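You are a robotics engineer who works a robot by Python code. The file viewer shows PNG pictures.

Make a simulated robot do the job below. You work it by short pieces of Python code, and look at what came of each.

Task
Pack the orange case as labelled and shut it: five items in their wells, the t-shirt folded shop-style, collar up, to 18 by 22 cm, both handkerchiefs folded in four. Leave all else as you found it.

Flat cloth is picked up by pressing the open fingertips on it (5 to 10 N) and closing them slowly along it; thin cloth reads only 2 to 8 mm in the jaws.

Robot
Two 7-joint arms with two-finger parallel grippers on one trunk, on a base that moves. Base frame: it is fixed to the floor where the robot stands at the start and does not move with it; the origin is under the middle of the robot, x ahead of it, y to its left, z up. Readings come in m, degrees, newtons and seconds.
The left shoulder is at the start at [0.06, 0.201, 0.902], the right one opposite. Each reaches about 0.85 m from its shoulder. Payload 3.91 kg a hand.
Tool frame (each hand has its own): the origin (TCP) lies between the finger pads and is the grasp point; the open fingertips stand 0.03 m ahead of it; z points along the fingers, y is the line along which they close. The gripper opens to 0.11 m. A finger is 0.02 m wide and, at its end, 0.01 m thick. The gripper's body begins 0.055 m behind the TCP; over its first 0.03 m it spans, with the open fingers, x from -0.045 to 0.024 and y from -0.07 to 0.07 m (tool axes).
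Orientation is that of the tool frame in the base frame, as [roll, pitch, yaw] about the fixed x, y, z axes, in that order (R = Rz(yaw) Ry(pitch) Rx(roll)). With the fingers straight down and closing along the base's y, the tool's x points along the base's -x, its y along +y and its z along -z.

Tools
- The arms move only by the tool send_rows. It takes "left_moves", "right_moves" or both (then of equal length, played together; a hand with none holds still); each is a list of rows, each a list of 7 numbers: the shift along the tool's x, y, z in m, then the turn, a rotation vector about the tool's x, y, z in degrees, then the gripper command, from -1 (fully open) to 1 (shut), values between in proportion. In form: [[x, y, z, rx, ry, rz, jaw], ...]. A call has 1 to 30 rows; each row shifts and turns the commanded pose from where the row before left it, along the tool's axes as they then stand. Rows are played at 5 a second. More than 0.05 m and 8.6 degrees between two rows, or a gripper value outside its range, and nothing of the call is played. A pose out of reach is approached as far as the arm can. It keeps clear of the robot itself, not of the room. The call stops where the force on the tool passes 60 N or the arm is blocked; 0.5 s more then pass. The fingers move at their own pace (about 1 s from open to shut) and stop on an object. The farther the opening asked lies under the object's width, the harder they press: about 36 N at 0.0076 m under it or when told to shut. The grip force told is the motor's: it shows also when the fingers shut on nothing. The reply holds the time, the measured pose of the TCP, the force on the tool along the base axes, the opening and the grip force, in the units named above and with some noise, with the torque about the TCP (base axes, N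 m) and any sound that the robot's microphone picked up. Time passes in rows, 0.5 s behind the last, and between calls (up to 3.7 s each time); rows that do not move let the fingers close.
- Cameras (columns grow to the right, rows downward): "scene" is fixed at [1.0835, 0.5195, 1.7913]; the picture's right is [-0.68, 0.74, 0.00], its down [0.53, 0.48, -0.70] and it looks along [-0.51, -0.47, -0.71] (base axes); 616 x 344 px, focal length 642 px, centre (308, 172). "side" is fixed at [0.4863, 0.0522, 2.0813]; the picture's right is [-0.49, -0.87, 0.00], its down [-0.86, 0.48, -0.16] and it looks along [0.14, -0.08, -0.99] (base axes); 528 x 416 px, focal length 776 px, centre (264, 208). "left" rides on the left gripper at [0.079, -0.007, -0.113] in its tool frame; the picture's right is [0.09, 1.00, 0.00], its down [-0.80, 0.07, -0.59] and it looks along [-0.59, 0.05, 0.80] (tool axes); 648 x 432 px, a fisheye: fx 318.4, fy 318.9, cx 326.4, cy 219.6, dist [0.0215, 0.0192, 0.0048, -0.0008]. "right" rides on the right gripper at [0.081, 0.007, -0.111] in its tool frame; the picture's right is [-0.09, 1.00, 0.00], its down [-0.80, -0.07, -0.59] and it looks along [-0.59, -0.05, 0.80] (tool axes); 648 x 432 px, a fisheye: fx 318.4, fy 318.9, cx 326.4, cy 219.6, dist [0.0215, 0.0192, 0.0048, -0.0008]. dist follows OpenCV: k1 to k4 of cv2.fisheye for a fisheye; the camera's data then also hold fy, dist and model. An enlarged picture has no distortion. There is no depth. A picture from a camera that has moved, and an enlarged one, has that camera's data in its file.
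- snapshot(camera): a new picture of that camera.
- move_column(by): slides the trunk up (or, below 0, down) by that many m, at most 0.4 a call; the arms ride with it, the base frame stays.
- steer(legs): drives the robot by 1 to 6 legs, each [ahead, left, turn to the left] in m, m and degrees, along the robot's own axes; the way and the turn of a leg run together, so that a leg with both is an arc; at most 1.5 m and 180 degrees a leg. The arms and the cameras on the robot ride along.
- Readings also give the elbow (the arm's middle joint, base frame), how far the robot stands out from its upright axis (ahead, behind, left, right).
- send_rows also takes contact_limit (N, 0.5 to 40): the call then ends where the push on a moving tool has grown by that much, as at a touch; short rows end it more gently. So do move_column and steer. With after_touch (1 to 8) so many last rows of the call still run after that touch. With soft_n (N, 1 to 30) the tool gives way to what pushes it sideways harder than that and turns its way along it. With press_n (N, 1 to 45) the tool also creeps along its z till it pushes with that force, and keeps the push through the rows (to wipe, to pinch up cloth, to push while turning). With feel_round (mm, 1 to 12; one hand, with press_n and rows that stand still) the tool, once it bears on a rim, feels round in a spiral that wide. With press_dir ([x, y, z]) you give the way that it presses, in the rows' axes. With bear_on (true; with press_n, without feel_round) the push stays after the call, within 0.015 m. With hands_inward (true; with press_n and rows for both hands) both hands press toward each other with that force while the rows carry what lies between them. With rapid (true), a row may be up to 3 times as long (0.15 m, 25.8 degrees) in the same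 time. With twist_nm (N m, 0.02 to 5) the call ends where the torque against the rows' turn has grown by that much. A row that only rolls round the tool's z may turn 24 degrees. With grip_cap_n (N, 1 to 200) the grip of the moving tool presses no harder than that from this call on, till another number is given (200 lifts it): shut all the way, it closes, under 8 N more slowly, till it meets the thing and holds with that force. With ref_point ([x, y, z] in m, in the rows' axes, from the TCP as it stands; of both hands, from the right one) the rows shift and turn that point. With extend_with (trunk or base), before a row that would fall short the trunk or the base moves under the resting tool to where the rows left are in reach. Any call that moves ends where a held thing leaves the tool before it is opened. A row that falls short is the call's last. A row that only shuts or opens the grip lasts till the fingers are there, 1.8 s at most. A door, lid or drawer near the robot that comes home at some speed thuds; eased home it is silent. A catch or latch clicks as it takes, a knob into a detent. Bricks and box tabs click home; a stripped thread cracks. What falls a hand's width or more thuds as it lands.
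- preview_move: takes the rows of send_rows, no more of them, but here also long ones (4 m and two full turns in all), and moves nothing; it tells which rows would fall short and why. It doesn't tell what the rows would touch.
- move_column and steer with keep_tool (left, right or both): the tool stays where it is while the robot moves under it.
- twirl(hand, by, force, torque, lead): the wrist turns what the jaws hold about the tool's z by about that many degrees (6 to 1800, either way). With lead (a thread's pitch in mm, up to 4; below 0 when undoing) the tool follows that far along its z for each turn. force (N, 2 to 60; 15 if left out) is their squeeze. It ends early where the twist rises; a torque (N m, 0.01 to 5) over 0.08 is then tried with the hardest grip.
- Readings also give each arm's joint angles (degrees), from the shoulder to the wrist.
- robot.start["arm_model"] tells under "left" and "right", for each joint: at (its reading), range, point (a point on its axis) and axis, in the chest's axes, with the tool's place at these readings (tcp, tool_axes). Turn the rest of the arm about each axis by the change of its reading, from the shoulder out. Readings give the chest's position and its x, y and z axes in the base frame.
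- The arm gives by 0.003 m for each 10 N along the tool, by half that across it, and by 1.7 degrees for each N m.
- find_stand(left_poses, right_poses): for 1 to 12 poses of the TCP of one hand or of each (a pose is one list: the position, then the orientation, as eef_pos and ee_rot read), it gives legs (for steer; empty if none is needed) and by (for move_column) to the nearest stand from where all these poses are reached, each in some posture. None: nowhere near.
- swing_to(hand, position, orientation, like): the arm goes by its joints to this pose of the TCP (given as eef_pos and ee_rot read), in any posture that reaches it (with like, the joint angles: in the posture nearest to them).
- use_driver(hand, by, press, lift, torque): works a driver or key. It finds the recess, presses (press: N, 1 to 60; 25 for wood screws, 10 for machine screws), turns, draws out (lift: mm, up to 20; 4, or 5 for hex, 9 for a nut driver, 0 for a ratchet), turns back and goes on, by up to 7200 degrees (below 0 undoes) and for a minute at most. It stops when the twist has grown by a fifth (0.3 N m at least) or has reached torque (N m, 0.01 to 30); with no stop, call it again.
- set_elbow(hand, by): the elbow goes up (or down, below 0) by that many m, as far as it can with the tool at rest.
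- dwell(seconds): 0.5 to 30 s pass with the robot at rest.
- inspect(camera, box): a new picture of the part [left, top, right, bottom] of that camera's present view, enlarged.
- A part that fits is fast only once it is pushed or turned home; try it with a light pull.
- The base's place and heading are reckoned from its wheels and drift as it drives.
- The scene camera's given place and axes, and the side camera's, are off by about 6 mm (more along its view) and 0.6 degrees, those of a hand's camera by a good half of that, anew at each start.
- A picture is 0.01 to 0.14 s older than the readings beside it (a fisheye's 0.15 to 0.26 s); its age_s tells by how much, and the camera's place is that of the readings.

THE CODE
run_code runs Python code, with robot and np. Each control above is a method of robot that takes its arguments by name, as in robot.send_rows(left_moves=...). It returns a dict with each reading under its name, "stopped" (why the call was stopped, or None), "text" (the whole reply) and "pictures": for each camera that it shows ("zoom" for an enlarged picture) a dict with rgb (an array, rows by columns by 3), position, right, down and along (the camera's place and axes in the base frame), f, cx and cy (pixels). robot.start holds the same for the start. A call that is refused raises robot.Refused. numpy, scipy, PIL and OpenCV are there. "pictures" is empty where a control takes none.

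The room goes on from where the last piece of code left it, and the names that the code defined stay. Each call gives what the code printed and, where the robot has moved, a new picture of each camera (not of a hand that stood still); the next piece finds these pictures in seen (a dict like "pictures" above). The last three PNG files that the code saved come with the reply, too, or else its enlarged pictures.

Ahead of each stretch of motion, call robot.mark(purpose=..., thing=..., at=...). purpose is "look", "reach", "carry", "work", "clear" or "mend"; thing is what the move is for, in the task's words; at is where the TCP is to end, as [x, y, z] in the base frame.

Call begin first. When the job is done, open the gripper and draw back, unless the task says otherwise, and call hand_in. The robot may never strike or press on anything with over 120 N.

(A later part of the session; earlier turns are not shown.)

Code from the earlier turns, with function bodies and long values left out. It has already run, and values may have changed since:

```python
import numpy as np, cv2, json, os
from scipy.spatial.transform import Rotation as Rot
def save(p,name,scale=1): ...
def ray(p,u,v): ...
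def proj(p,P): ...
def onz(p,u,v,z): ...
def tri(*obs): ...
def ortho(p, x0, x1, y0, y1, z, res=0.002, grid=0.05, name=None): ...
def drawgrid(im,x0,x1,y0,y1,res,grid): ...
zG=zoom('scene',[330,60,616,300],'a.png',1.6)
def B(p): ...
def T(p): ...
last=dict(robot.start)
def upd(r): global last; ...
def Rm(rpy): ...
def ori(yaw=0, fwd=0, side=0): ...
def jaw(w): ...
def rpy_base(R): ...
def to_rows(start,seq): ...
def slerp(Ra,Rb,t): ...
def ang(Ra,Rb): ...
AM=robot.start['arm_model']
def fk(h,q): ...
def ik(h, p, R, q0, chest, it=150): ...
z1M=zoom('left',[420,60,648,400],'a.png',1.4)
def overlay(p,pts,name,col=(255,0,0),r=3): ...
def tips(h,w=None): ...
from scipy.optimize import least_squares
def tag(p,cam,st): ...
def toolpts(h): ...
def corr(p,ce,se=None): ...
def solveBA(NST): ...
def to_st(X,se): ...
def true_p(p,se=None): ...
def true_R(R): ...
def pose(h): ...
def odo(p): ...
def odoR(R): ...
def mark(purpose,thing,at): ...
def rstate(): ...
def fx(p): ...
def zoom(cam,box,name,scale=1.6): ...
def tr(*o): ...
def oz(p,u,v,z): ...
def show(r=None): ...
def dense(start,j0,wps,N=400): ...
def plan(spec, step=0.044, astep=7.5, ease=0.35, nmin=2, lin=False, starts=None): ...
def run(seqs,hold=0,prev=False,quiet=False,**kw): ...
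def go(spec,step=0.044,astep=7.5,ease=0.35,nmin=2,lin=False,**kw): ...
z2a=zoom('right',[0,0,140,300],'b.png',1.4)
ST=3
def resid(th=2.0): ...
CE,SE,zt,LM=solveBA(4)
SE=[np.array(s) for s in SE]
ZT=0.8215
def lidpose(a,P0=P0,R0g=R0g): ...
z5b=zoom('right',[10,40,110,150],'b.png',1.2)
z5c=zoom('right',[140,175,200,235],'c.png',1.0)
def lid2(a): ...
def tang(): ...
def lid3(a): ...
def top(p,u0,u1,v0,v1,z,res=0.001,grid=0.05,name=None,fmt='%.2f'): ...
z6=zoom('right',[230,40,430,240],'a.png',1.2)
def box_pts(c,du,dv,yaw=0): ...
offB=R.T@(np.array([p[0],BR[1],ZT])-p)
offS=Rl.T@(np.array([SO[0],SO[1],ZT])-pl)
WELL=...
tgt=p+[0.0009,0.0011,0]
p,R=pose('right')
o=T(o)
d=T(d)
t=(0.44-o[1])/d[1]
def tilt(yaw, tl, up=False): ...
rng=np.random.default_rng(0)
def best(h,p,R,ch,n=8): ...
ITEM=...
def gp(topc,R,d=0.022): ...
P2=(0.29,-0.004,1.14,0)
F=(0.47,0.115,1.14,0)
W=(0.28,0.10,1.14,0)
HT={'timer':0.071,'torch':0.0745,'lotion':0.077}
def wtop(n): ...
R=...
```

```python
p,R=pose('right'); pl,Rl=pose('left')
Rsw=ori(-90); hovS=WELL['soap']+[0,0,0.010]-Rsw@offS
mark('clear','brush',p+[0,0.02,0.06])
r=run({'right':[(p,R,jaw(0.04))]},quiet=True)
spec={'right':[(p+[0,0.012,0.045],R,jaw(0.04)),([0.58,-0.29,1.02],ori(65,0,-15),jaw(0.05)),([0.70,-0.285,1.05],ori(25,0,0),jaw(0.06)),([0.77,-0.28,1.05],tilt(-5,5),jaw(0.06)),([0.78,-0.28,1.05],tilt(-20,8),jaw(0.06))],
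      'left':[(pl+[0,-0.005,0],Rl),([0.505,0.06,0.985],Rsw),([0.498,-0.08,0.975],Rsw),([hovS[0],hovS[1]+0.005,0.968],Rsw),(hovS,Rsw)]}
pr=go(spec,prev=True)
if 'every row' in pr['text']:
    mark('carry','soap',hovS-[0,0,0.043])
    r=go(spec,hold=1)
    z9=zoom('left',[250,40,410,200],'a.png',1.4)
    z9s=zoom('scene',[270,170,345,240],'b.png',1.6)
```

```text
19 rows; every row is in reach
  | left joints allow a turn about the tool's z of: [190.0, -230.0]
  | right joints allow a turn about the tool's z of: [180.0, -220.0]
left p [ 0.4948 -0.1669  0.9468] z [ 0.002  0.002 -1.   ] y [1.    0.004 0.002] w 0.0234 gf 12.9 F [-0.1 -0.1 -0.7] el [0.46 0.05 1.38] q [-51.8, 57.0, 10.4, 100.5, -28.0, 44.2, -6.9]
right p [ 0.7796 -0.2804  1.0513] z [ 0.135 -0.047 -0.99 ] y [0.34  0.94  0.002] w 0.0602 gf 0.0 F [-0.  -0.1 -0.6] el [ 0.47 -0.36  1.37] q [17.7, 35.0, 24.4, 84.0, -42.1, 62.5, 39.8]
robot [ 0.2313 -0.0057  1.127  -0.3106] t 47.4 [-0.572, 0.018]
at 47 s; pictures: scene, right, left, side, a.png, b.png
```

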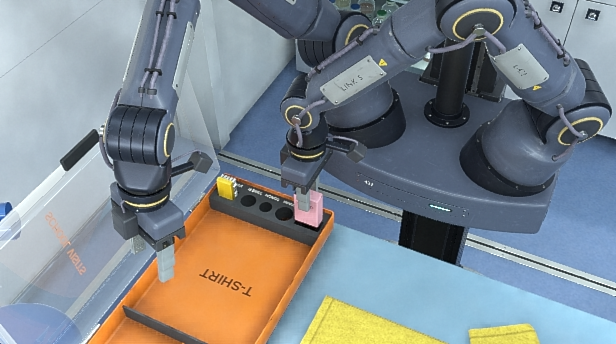

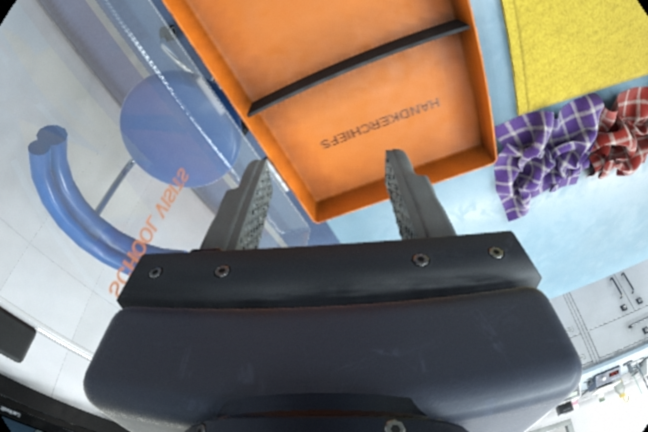

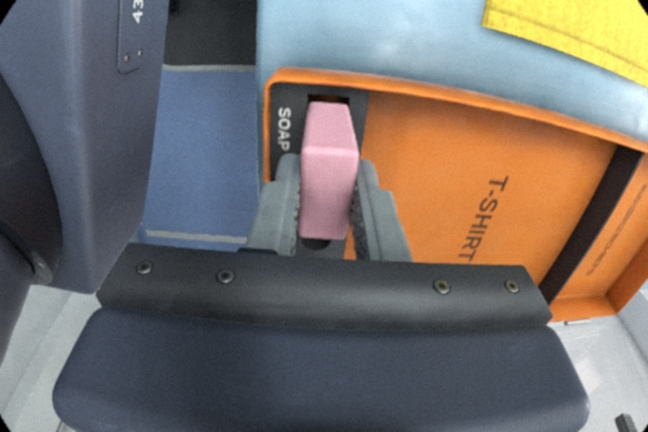

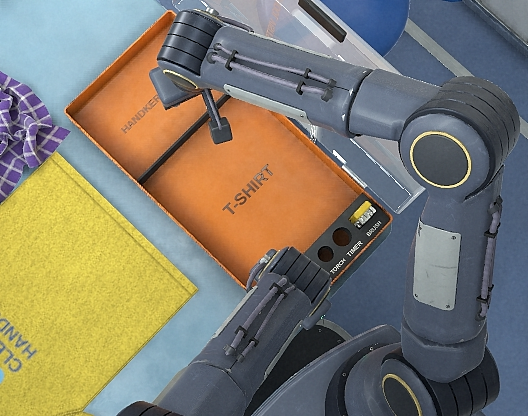

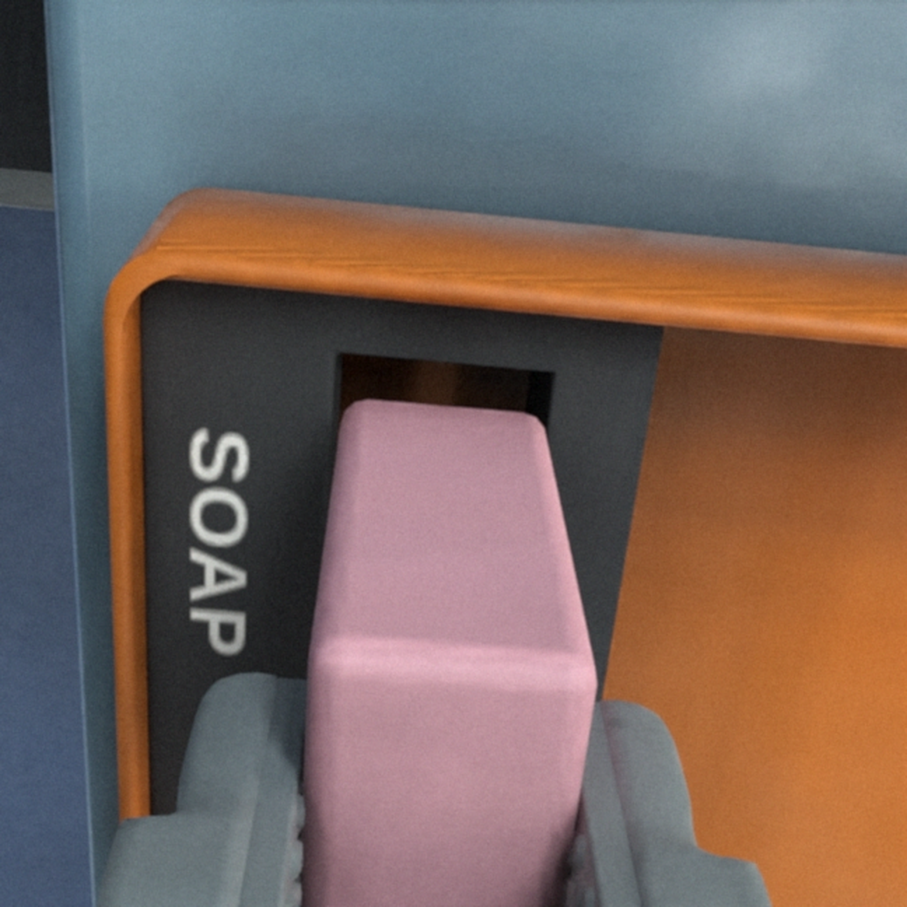

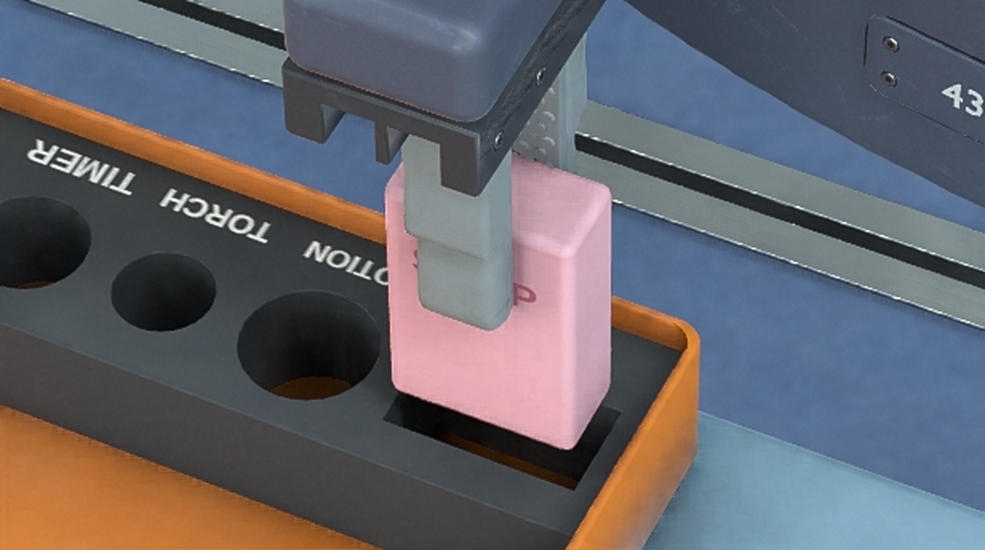

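```python
pl,Rl=pose('left'); bot=pl+Rl@offS; print(bot)
w1,w2=oz(z9,337,352,0.862),oz(z9,557,371,0.862); s1,s2=oz(z9,343,398,bot[2]+0.0005),oz(z9,545,414,bot[2]+0.0005)
print('well',w1,w2,'soap',s1,s2)
print('scene well',oz(z9s,381,420,0.862),oz(z9s,574,490,0.862),oz(z9s,621,412,0.862))
print('scene soap',oz(z9s,391,388,bot[2]),oz(z9s,569,453,bot[2]),oz(z9s,612,385,bot[2]))
```

```text
[ 0.4949 -0.1672  0.8709]
well [ 0.4816 -0.1418  0.862 ] [ 0.5081 -0.1417  0.862 ] soap [ 0.4829 -0.1445  0.8714] [ 0.5064 -0.1442  0.8714]
scene well [ 0.5087 -0.1938  0.862 ] [ 0.5087 -0.143   0.862 ] [ 0.4823 -0.1429  0.862 ]
scene soap [ 0.5054 -0.1925  0.8709] [ 0.5056 -0.1457  0.8709] [ 0.4824 -0.1452  0.8709]
at 47 s; pictures: none, as the robot has not moved
```

```python
tgt=pl+[0.0006,0.0008,0]
mark('carry','soap',tgt-[0,0,0.043])
r=run({'left':[(tgt-[0,0,dz],Rl,1.0) for dz in (0.004,0.012,0.024,0.035,0.041,0.046)]},contact_limit=4)
pl,Rl=pose('left'); print('bottom',pl+Rl@offS)
```

```text
STOPPED: stopped in row 6 (left hand): the force on the tool changed by as much as was asked; the commanded pose now lies on the row's line, as far along as the tool got
  | left joints allow a turn about the tool's z of: [190.0, -240.0]
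  | stopped in row 6 (left hand): the force on the tool changed by as much as was asked; the commanded pose now lies on the row's line, as far along as the tool got
left p [ 0.4955 -0.1665  0.9044] z [-0.     0.002 -1.   ] y [1.    0.004 0.   ] w 0.0234 gf 12.6 F [ 0.1 -0.1 -1. ] el [0.47 0.03 1.36] q [-52.1, 62.5, 8.1, 100.6, -30.0, 38.4, -5.4]
right p [ 0.779  -0.2799  1.0521] z [ 0.135 -0.047 -0.99 ] y [0.34  0.94  0.002] w 0.0602 gf 0.1 F [-0.3  0.1  0.2] el [ 0.47 -0.36  1.37] q [17.7, 34.9, 24.4, 84.1, -42.0, 62.6, 39.8]
robot [ 0.2313 -0.0058  1.127  -0.3106] t 50.0 [-0.571, 0.019]
bottom [ 0.4955 -0.1668  0.8285]
at 50 s; pictures: scene, left, side
```

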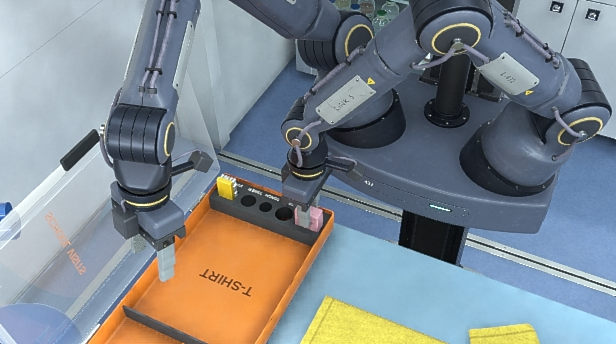

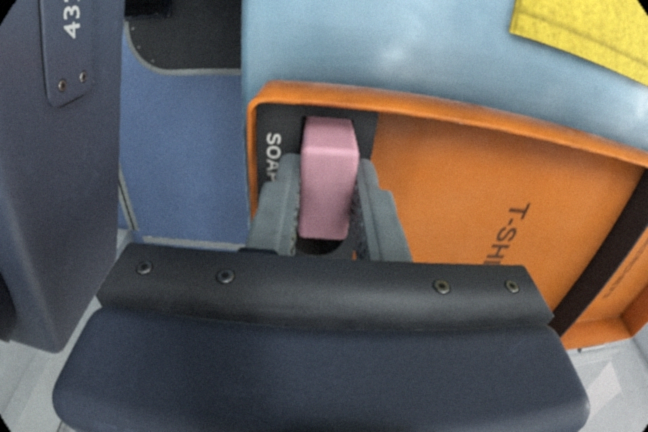

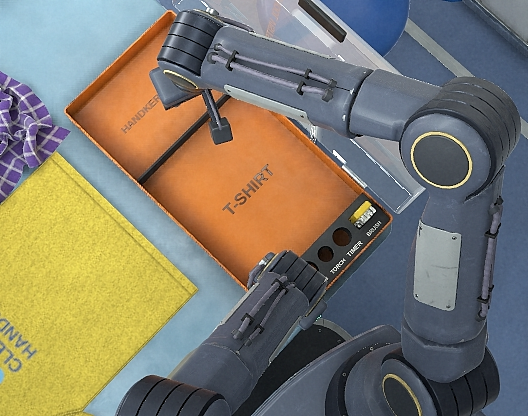

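```python
pl,Rl=pose('left')
mark('clear','soap',pl+[0,0.02,0.06])
r=run({'left':[(pl,Rl,jaw(0.038))]},quiet=True)
mark('reach','lotion',[1.262,0.3275,0.896])
spec={'left':[(pl+[0,0.003,0.045],Rl,jaw(0.04)),([0.58,-0.06,0.99],ori(-65),jaw(0.05)),([0.80,0.11,1.0],tilt(-5,20),jaw(0.06)),([0.961,0.166,0.98],tilt(12,40),jaw(0.065))]}
pr=go(spec,prev=True)
if 'every row' in pr['text']: r=go(spec)
```

```text
19 rows; every row is in reach
  | left joints allow a turn about the tool's z of: [240.0, -190.0]
left p [0.9623 0.1645 0.9794] z [ 0.631  0.13  -0.765] y [-0.204  0.979 -0.003] w 0.0644 gf 0.1 F [-1.5  0.   0.5] el [0.57 0.14 1.31] q [-21.6, 62.9, -30.9, 66.7, -17.3, 18.9, 34.9]
right p [ 0.7788 -0.2796  1.0524] z [ 0.135 -0.047 -0.99 ] y [0.34  0.94  0.002] w 0.0602 gf 0.0 F [-0.1 -0.1  0.2] el [ 0.47 -0.36  1.37] q [17.7, 34.6, 24.5, 84.4, -42.0, 62.5, 39.8]
robot [ 0.2321 -0.005   1.1271 -0.3106] t 55.1 [-0.571, 0.019]
at 55 s; pictures: scene, left, side
```

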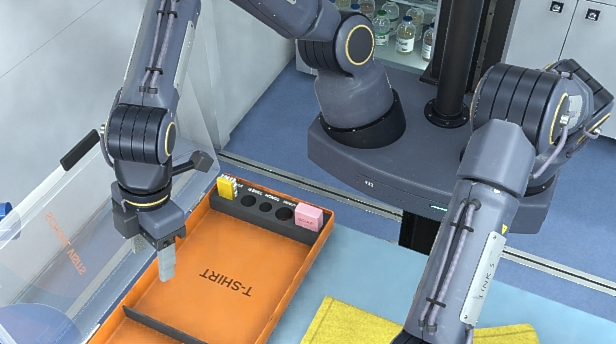

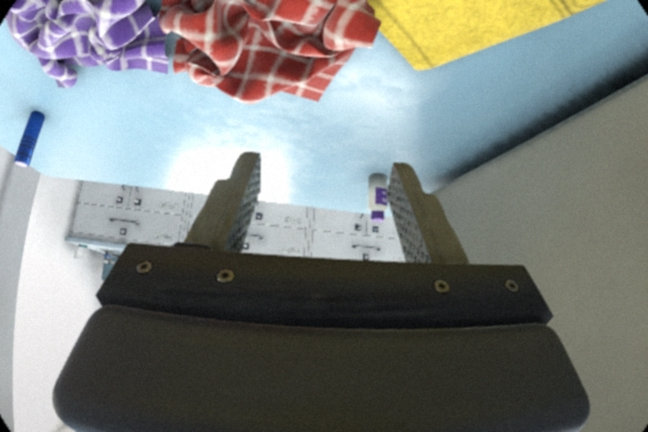

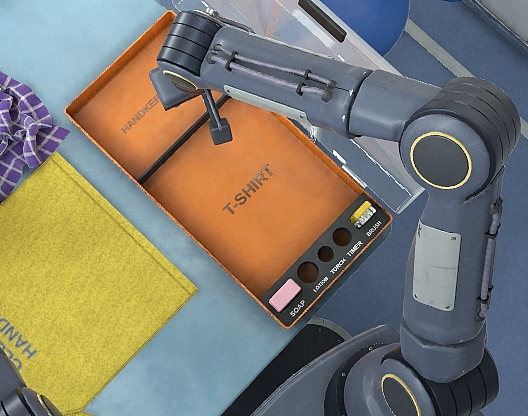

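```python
show()
z10=zoom('left',[350,160,410,230],'a.png',1.1)
z10t=zoom('left',[5,100,60,175],'b.png',1.1)
z10m=zoom('left',[380,20,648,300],'c.png',1.3)
```

```text
left p [0.9623 0.1645 0.9794] z [ 0.631  0.13  -0.765] y [-0.204  0.979 -0.003] w 0.0644 gf 0.1 F [-1.5  0.   0.5] el [0.57 0.14 1.31] q [-21.6, 62.9, -30.9, 66.7, -17.3, 18.9, 34.9]
right p [ 0.7788 -0.2796  1.0524] z [ 0.135 -0.047 -0.99 ] y [0.34  0.94  0.002] w 0.0602 gf 0.0 F [-0.1 -0.1  0.2] el [ 0.47 -0.36  1.37] q [17.7, 34.6, 24.5, 84.4, -42.0, 62.5, 39.8]
robot [ 0.2321 -0.005   1.1271 -0.3106] t 55.1 [-0.571, 0.019]
at 55 s; pictures: a.png, b.png, c.png
```

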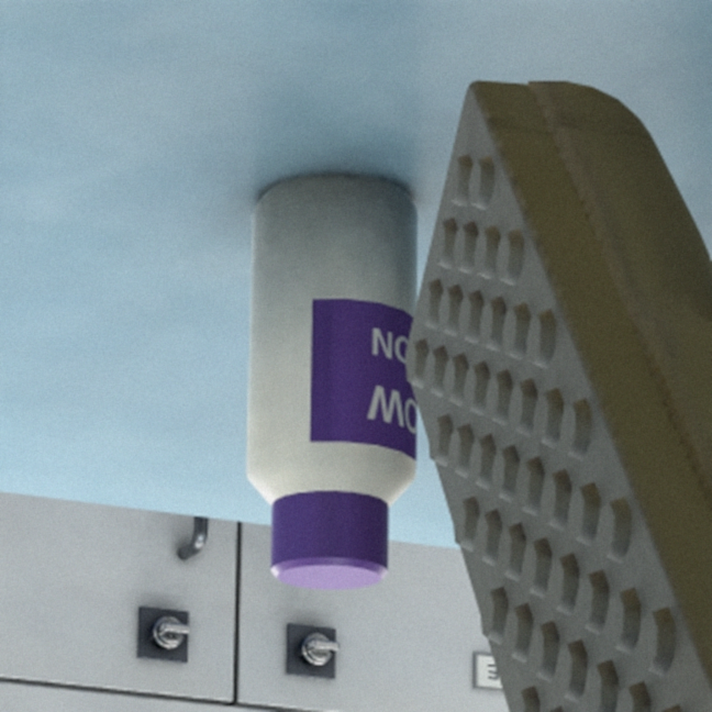

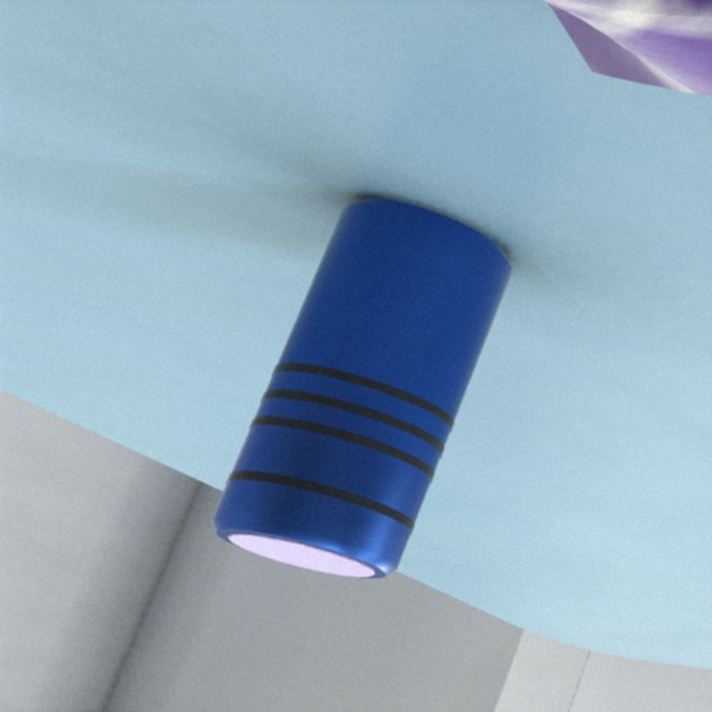

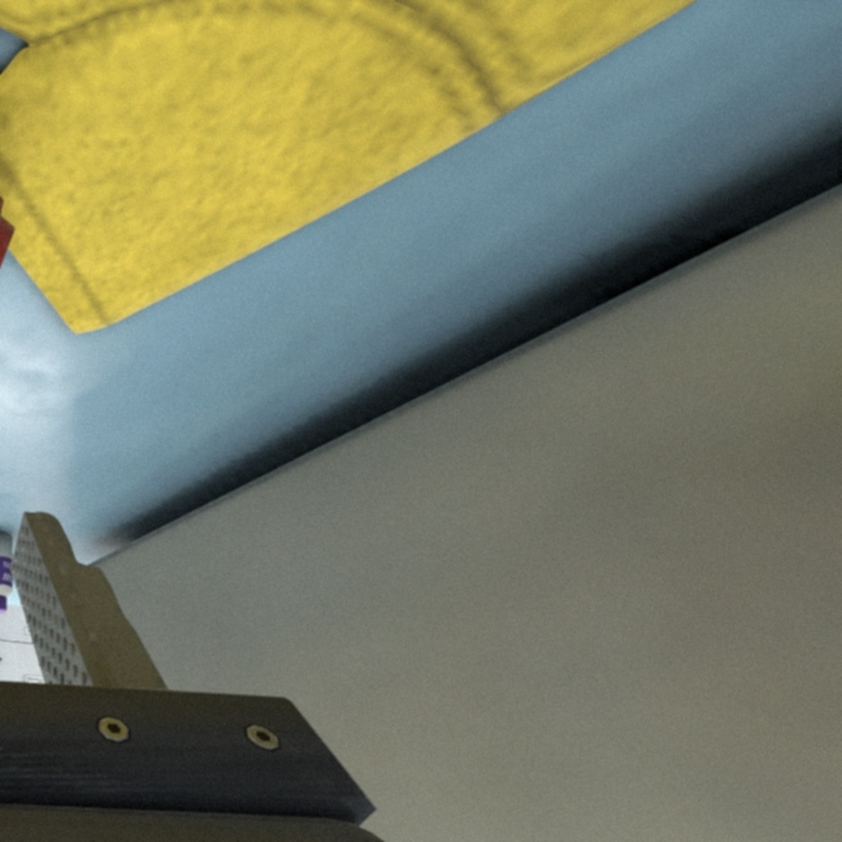

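```python
print('lotion top',tr((z10,329,573),(z5c,269,386)),'bottom',oz(z10,334,200,ZT))
print('torch top',tr((z10t,302,554),(z2a,68,606),(z5b,467,591)),'bottom',oz(z10t,428,236,ZT))
for z in (0.835,0.845): print('machine edge',oz(z10m,842,184,z),oz(z10m,500,352,z),oz(z10m,92,565,z))
mark('reach','timer (right hand) and lotion (left hand)',[1.11,-0.335,0.90])
r=robot.move_column(by=0.018); upd(r)
r=robot.steer(legs=[[0.04,0.12,0.3],[0.195,0,0]]); show(r)
r=robot.dwell(seconds=0.5); upd(r)
```

```text
lotion top (array([1.2764, 0.3301, 0.8978]), [0.2, 0.2]) bottom [1.2824 0.3324 0.8215]
torch top (array([ 1.2089, -0.1911,  0.8966]), [1.1, 0.6, 1.5]) bottom [ 1.2137 -0.1957  0.8215]
machine edge [0.8863 0.434  0.835 ] [0.9652 0.4307 0.835 ] [1.2859 0.4395 0.835 ]
machine edge [0.8835 0.4174 0.845 ] [0.9581 0.4143 0.845 ] [1.2612 0.4226 0.845 ]
left p [1.1994 0.2902 0.9971] z [ 0.629  0.134 -0.766] y [-0.211  0.978 -0.001] w 0.0644 gf 0.1 F [-1.3 -0.2  0.2] el [0.81 0.27 1.33] q [-21.4, 62.7, -30.6, 66.8, -17.8, 19.0, 35.1]
right p [ 1.0193 -0.1555  1.0701] z [ 0.133 -0.045 -0.99 ] y [0.333 0.943 0.002] w 0.0602 gf 0.1 F [-0.1  0.3  0. ] el [ 0.71 -0.24  1.39] q [17.7, 34.7, 24.4, 84.2, -42.0, 62.6, 39.7]
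robot [0.4705 0.1155 1.1445 0.0681] t 58.9 [-0.589, 0.001]
at 59 s; pictures: scene, right, left, side
```

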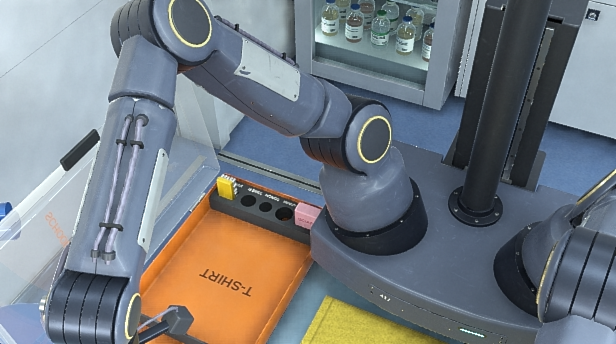

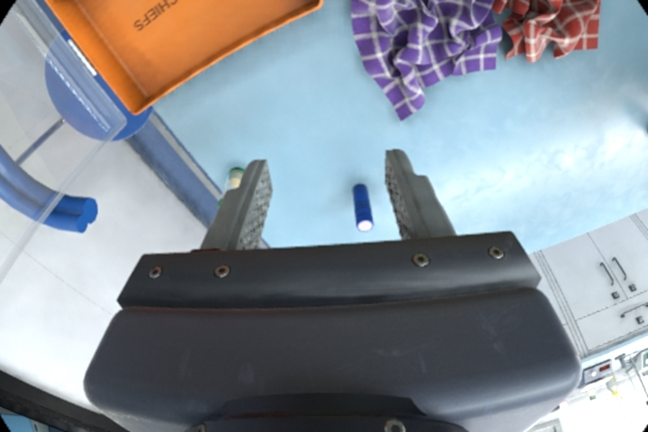

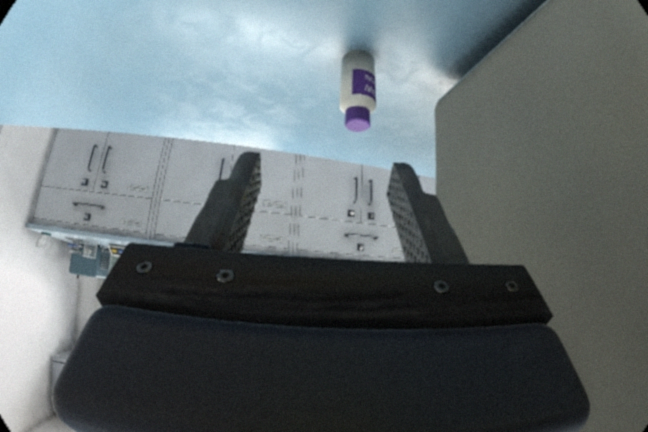

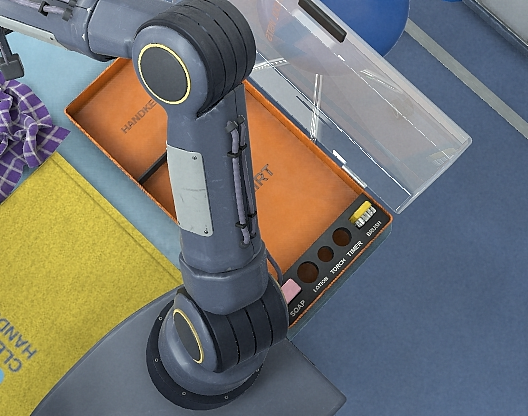

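```python
def newstand():
    global ST
    SE.append(SE[ST].copy()); ST=len(SE)-1
def localize(obs,prior=(0.008,0.008,0.012)):
    s0=SE[ST].copy()
    def res(x):
        r=[]
        for X,p,u,v in obs:
            p=p.get('raw',p); o,d=ray(corr(p,CE[p['cam']],x),u,v); r+=list(np.cross(B(X)-o,d)/0.001)
        return np.r_[r,(x-s0)/np.array(prior)]
    s=least_squares(res,s0,loss='soft_l1',x_scale=0.003); SE[ST]=s.x
    print('stand error',s.x*[1000,1000,57.3],'resid mm',np.linalg.norm(s.fun[:-3].reshape(-1,3),axis=1).round(1))
newstand()
z11=zoom('left',[315,40,405,140],'a.png',1.1)
z12=zoom('right',[335,20,515,240],'b.png',1.5)
z13=zoom('right',[100,0,340,210],'c.png',1.5)
```

```text
at 59 s; pictures: a.png, b.png, c.png
```

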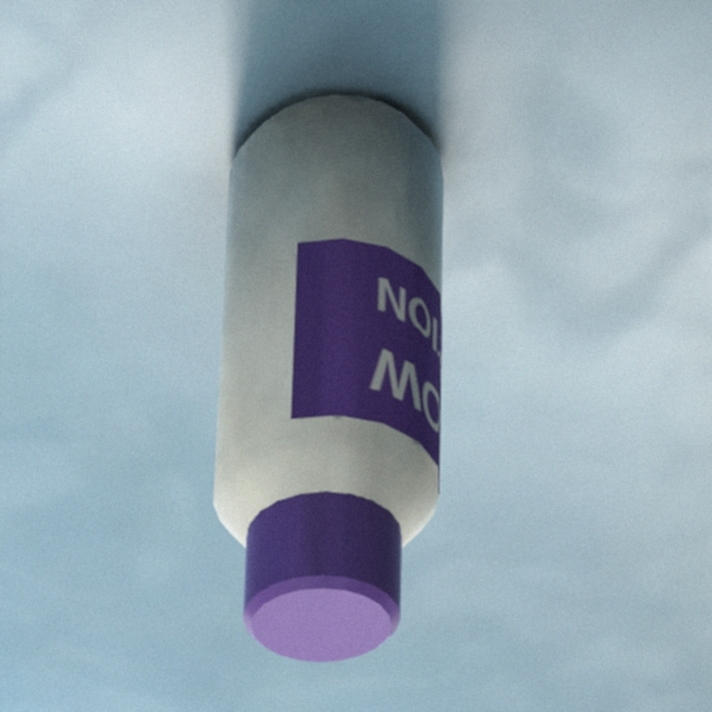

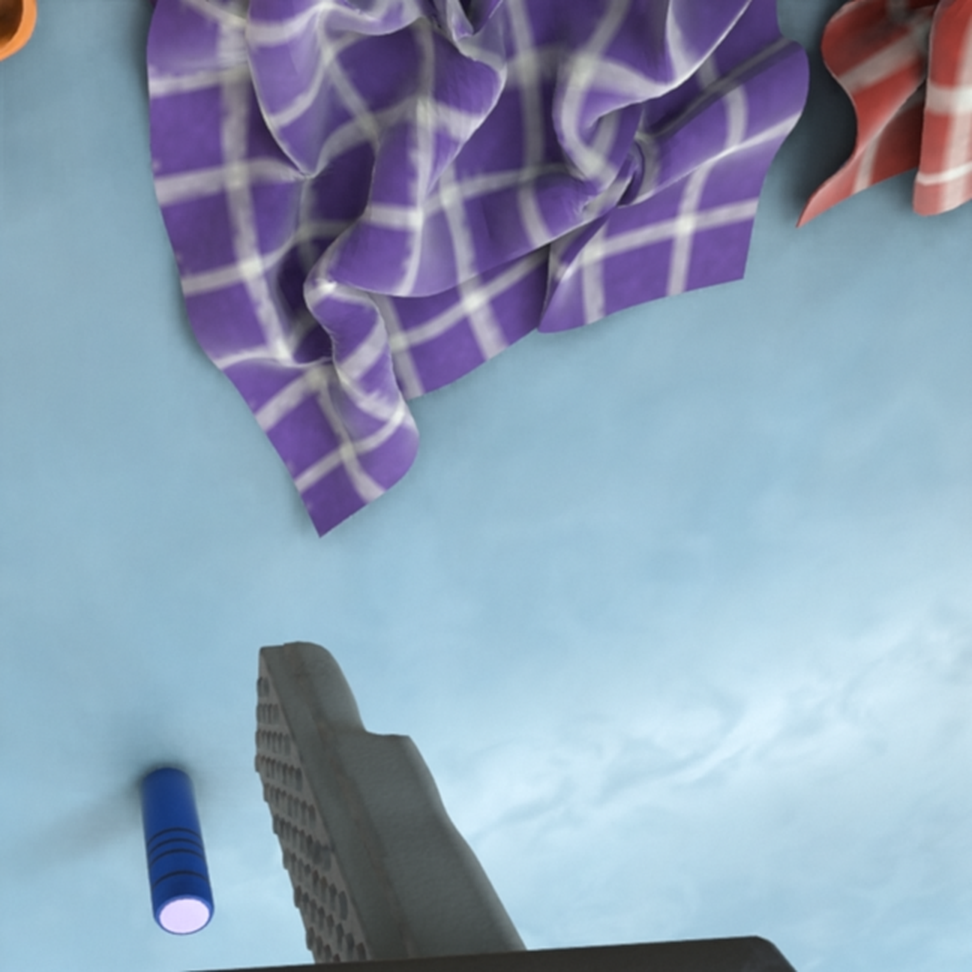

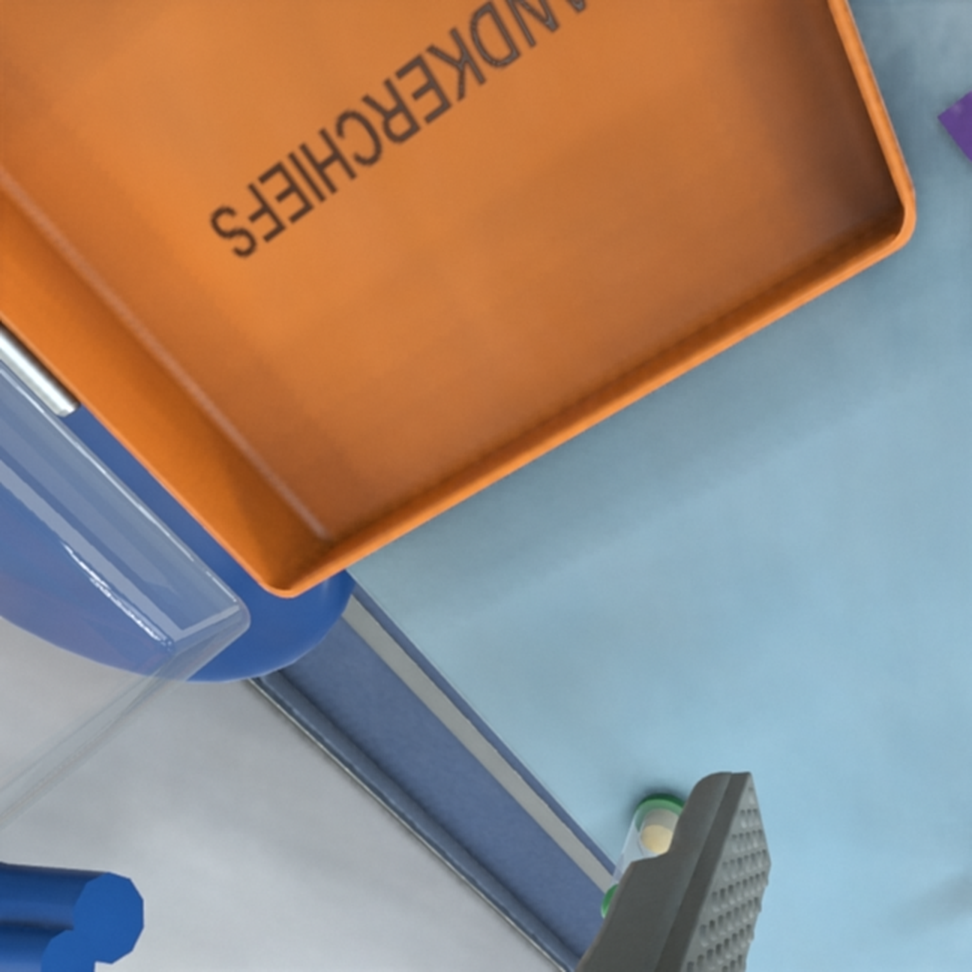

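```python
ITEM['lotion']=np.array([1.2764,0.3301,0.8978]); ITEM['torch']=np.array([1.2089,-0.1911,0.8966])
localize([(ITEM['lotion'],z11,322,625),(ITEM['torch'],z12,184,915),(T(LM['pFL']),z12,744,279),(T(LM['pNR']),z13,937,117),(T(LM['pFR']),z12,321,537)])
print('timer base',oz(z13,660,815,ZT+0.005))
Rt=tilt(-22,9); TT=ITEM['timer']-[0,0,0.023]-0.028*Rt[:,2]
Rlo=tilt(12,40); TL=np.array([*ITEM['lotion'][:2],0.874])-0.020*Rlo[:,2]
spec={'right':[(TT+[-0.02,0.03,0.105],Rt,jaw(0.055)),(TT+[-0.008,0.003,0.06],Rt,jaw(0.055))],
      'left':[(TL-0.06*Rlo[:,2]+[0,-0.004,0.02],Rlo,jaw(0.062)),(TL-0.05*Rlo[:,2]+[0,0,0.012],Rlo,jaw(0.06))]}
pr=go(spec,prev=True)
if 'every row' in pr['text']:
    mark('reach','timer (right hand) and lotion (left hand)',TT)
    r=go(spec,hold=1)
    z14=zoom('right',[270,60,390,200],'a.png',1.1); z15=zoom('left',[270,40,390,180],'b.png',1.1)
    overlay(z14,[ITEM['timer'],[*ITEM['timer'][:2],ZT]],'a.png'); overlay(z15,[ITEM['lotion'],[*ITEM['lotion'][:2],ZT]],'b.png')
```

```text
stand error [-14.6656  -5.393   -0.0983] resid mm [4.2 0.9 0.3 1.3 0.4]
timer base [ 1.1088 -0.3369  0.8265]
7 rows; every row is in reach
  | left joints allow a turn about the tool's z of: [230.0, -180.0]
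  | right joints allow a turn about the tool's z of: [170.0, -190.0]
left p [1.2319 0.3206 0.9395] z [ 0.629  0.133 -0.766] y [-0.208  0.978 -0.001] w 0.0616 gf 0.0 F [-1.5 -0.1  0.6] el [0.83 0.29 1.26] q [-10.9, 72.4, -25.6, 52.0, -17.1, 20.3, 30.0]
right p [ 1.0995 -0.3329  0.9564] z [ 0.143 -0.06  -0.988] y [ 0.376  0.927 -0.002] w 0.0542 gf 0.1 F [-0.1  0.3 -0.1] el [ 0.77 -0.28  1.25] q [29.5, 59.8, 22.0, 46.8, -42.6, 63.7, 15.5]
robot [ 0.4611  0.1134  1.1445 -0.0035] t 61.5 [-0.589, 0.001]
at 61 s; pictures: scene, right, left, side, a.png, b.png
```

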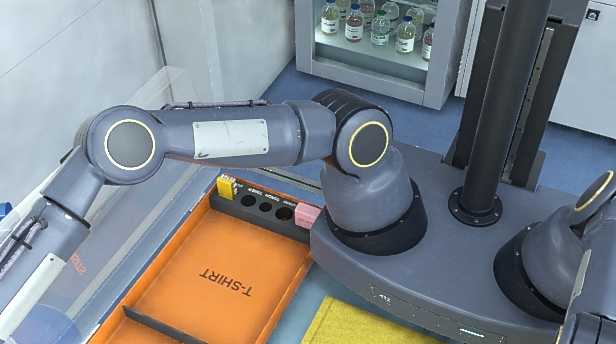

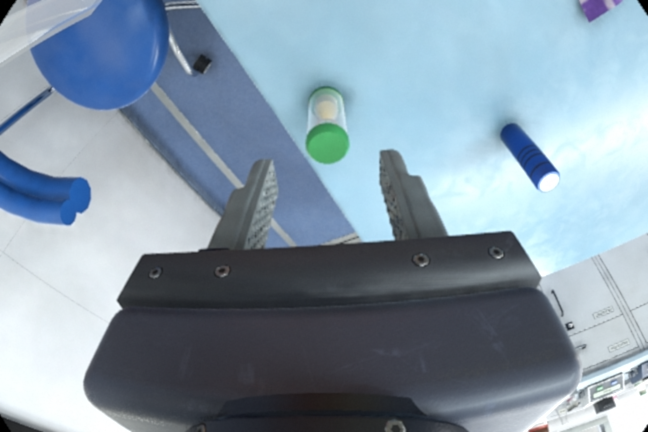

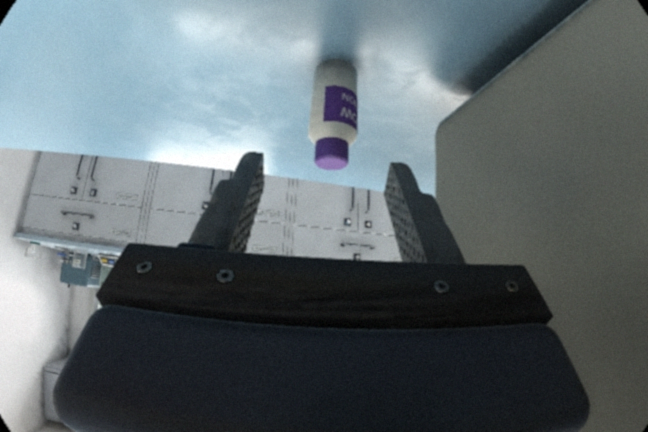

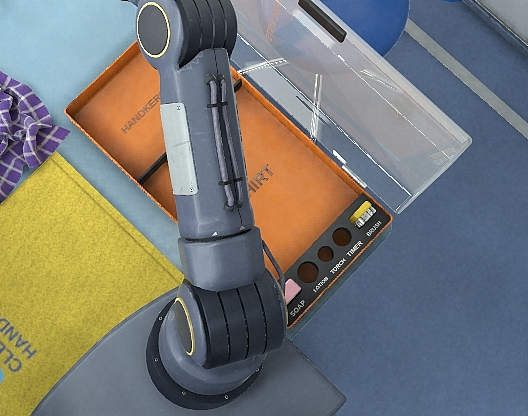

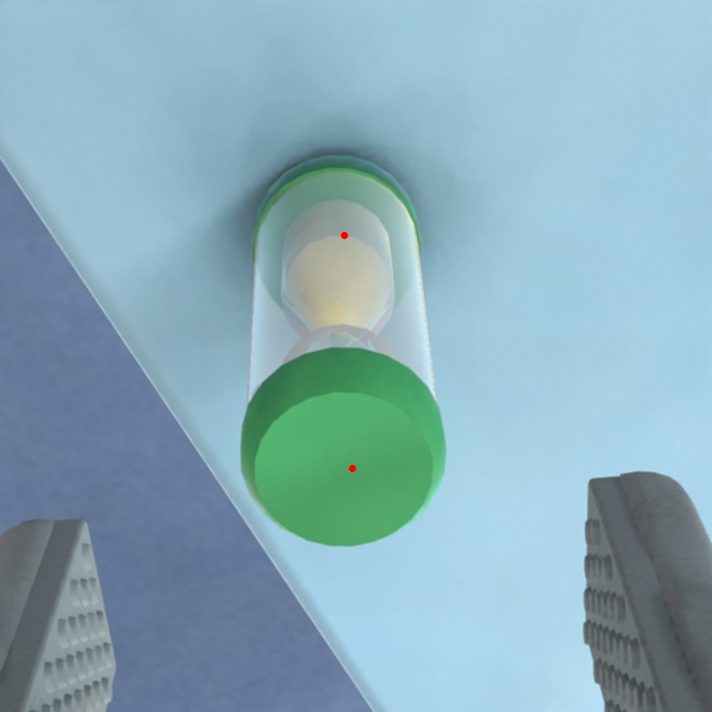

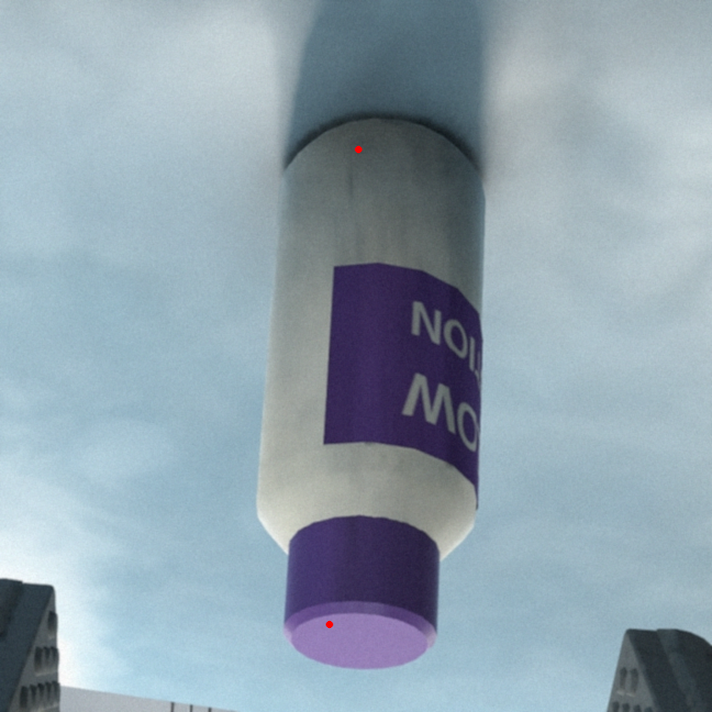

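```python
print(tr((z11,322,625),(z15,360,641)), oz(z15,360,641,0.8978), oz(z11,322,625,0.8978))
near=oz(z15,385,117,ZT); cam=T(z15['position']); d=(near-cam)[:2]; d/=np.linalg.norm(d); print('from foot',near[:2]+0.0150*d, oz(z15,286,174,ZT+0.001),oz(z15,484,186,ZT+0.001))
tt=oz(z14,343,469,0.8925); print('timer',tt, oz(z14,338,156,ZT))
```

```text
(array([1.2834, 0.3362, 0.8962]), [0.3, 0.3]) [1.2801 0.3355 0.8978] [1.2806 0.3349 0.8978]
from foot [1.2837 0.336 ] [1.2838 0.3209 0.8225] [1.2762 0.3501 0.8225]
timer [ 1.1116 -0.3381  0.8925] [ 1.0998 -0.332   0.8215]
at 61 s; pictures: none, as the robot has not moved
```

```python
LO=np.array([1.282,0.3358,0.897]); TI=np.array([1.1118,-0.3381,0.8925])
TT=TI-[0,0,0.023]-0.028*Rt[:,2]; TL=np.array([*LO[:2],0.874])-0.020*Rlo[:,2]
mark('reach','timer (right hand) and lotion (left hand)',TT)
sq=plan({'right':[(TT+[-0.002,0.001,0.025],Rt,jaw(0.048)),(TT,Rt,jaw(0.042))],'left':[(TL-0.025*Rlo[:,2]+[0,0,0.002],Rlo,jaw(0.052)),(TL,Rlo,jaw(0.046))]},step=0.025)
sq['right']+=[(TT,Rt,jaw(0.042)),(TT,Rt,1.0)]; sq['left']+=[(TL,Rlo,jaw(0.046)),(TL,Rlo,1.0)]
pr=run(sq,prev=True)
if 'every row' in pr['text']: r=run(sq,grip_cap_n=15)
```

```text
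6 rows; every row is in reach
  | left joints allow a turn about the tool's z of: [210.0, -160.0]
  | right joints allow a turn about the tool's z of: [170.0, -190.0]
left p [1.27   0.3333 0.8891] z [ 0.627  0.137 -0.767] y [-0.211  0.977  0.003] w 0.0311 gf 12.5 F [-1.5  0.2  0.6] el [0.85 0.31 1.18] q [-3.1, 85.3, -21.7, 29.8, -16.1, 27.5, 25.6]
right p [ 1.108  -0.336   0.8973] z [ 0.143 -0.063 -0.988] y [ 0.375  0.927 -0.005] w 0.0269 gf 12.8 F [-0.4  0.2  0.4] el [ 0.79 -0.28  1.22] q [29.8, 67.0, 20.3, 42.3, -43.0, 59.8, 14.3]
robot [ 0.4614  0.1135  1.1445 -0.0018] t 64.1 [-0.589, 0.001]
at 64 s; pictures: scene, right, left, side
```

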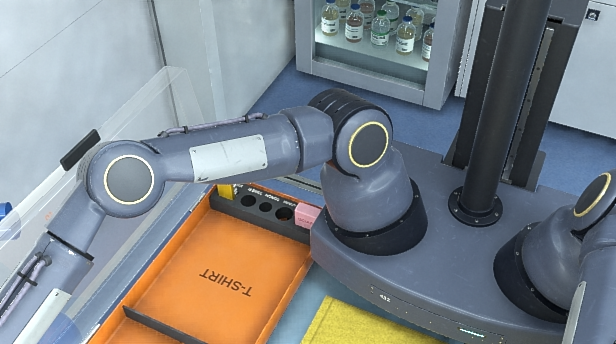

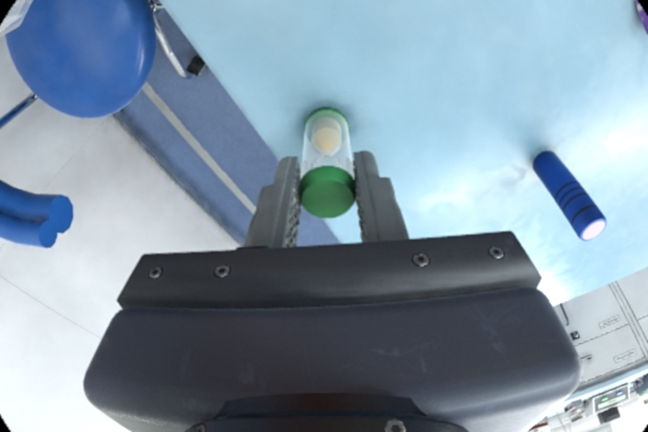

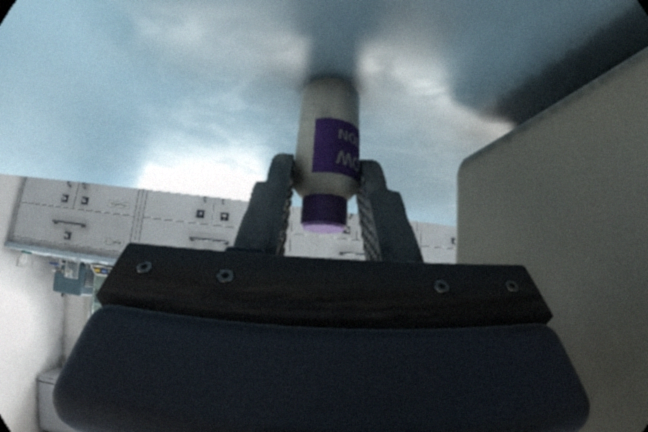

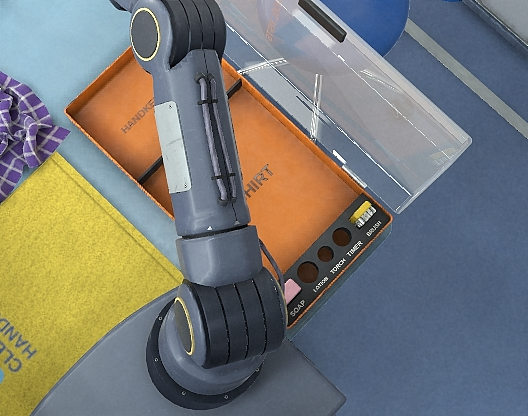

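```python
p,R=pose('right'); offT=R.T@(np.array([*TI[:2],ZT])-p); offT[1]=0; RT0=R
pl,Rl=pose('left'); offL=Rl.T@(np.array([*LO[:2],ZT])-pl); offL[1]=0; RL0=Rl
def Rz(a): return Rot.from_euler('z',a,degrees=True).as_matrix()
def simik(h,sq,ch=None,every=3):
    q=last[h+'_joint angles']; ch=rstate() if ch is None else ch
    for i,(pp,RR,j) in enumerate(sq):
        q,e1,e2,el=ik(h,pp,RR,q,ch,40)
        if i%every==0 or i==len(sq)-1: print(i,np.round(pp,2),q.round(0),e1,e2,el.round(2))
Rtw=Rz(-112+22)@RT0; hovT=WELL['timer']+[0,0,0.010]-Rtw@offT
spec={'right':[(p+[-0.01,0.005,0.05],R),([0.98,-0.30,0.99],Rz(-15)@R),([0.72,-0.28,0.99],Rz(-55)@R),([0.52,-0.295,0.985],Rz(-88)@R),(hovT+[0,0,0.015],Rtw),(hovT,Rtw)]}
sq=plan(spec); simik('right',sq['right'])
sq['right'].append((hovT-[0,0,0.044],Rtw,1.0)); pr=run(sq,prev=True)
```

```text
0 [ 1.11 -0.33  0.92] [ 29.  65.  20.  43. -42.  61.  14.] 0.0 0.0 [ 0.79 -0.28  1.23]
3 [ 1.01 -0.31  0.99] [ 30.  42.  15.  76. -40.  53.  35.] 0.0 0.0 [ 0.72 -0.28  1.34]
6 [ 0.89 -0.29  0.99] [ 29.  25.   8. 105. -42.  41.  58.] 0.0 0.0 [ 0.64 -0.26  1.41]
9 [ 0.76 -0.28  0.99] [ 29.  11.  -1. 127. -46.  33.  77.] 0.0 0.0 [ 0.57 -0.23  1.45]
12 [ 0.64 -0.29  0.99] [ 38.  -4. -11. 143. -49.  26.  83.] 0.0 0.0 [ 0.5  -0.19  1.47]
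15 [ 0.52 -0.29  0.98] [ 50. -11. -34. 148. -43.  18.  65.] 0.0 0.0 [ 0.48 -0.15  1.47]
17 [ 0.5  -0.29  0.95] [ 61.   2. -33. 149. -32.   1.  50.] 0.0 0.0 [ 0.53 -0.22  1.46]
19 rows; every row is in reach
at 64 s; pictures: scene, side
```

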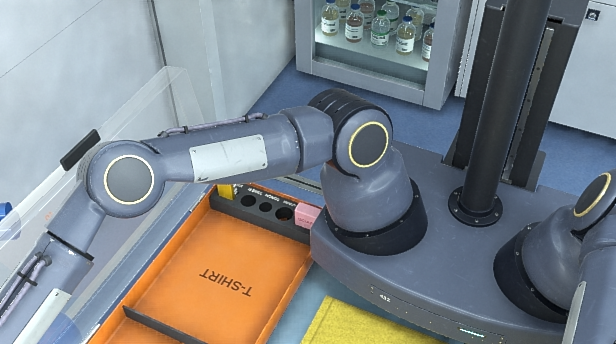

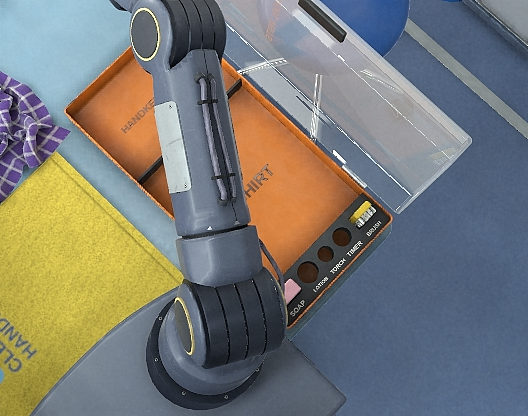

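```python
spec['left']=[(pl+[-0.008,-0.003,0.04],Rl),([1.22,0.29,0.965],Rz(-5)@Rl),([1.17,0.23,0.975],Rz(-14)@Rl),([1.14,0.19,0.975],Rz(-22)@Rl),([1.135,0.185,0.975],Rz(-23)@Rl),([1.135,0.185,0.975],Rz(-23)@Rl)]
pr=go(spec,prev=True)
if 'every row' in pr['text']:
    mark('carry','timer',hovT-[0,0,0.043])
    r=go(spec,hold=1)
    z16=zoom('right',[260,50,400,230],'a.png',1.4); z16s=zoom('scene',[215,160,290,230],'b.png',1.6)
```

```text
18 rows; every row is in reach
  | left joints allow a turn about the tool's z of: [230.0, -230.0]
  | right joints allow a turn about the tool's z of: [240.0, -270.0]
left p [1.1338 0.1851 0.9758] z [ 0.628 -0.117 -0.769] y [0.185 0.983 0.001] w 0.0308 gf 12.6 F [-1.1 -0.3 -0.2] el [0.78 0.27 1.35] q [-23.5, 59.0, -20.2, 80.3, -22.0, 7.4, 21.4]
right p [ 0.4974 -0.2961  0.9464] z [-0.067 -0.138 -0.988] y [ 0.928 -0.374 -0.01 ] w 0.0269 gf 12.5 F [-0.1 -0.1 -0.6] el [ 0.53 -0.22  1.46] q [57.2, 3.0, -36.4, 148.1, -22.2, 1.3, 41.6]
robot [ 0.4593  0.1134  1.1449 -0.0035] t 68.4 [-0.589, 0.001]
at 68 s; pictures: scene, right, left, side, a.png, b.png
```

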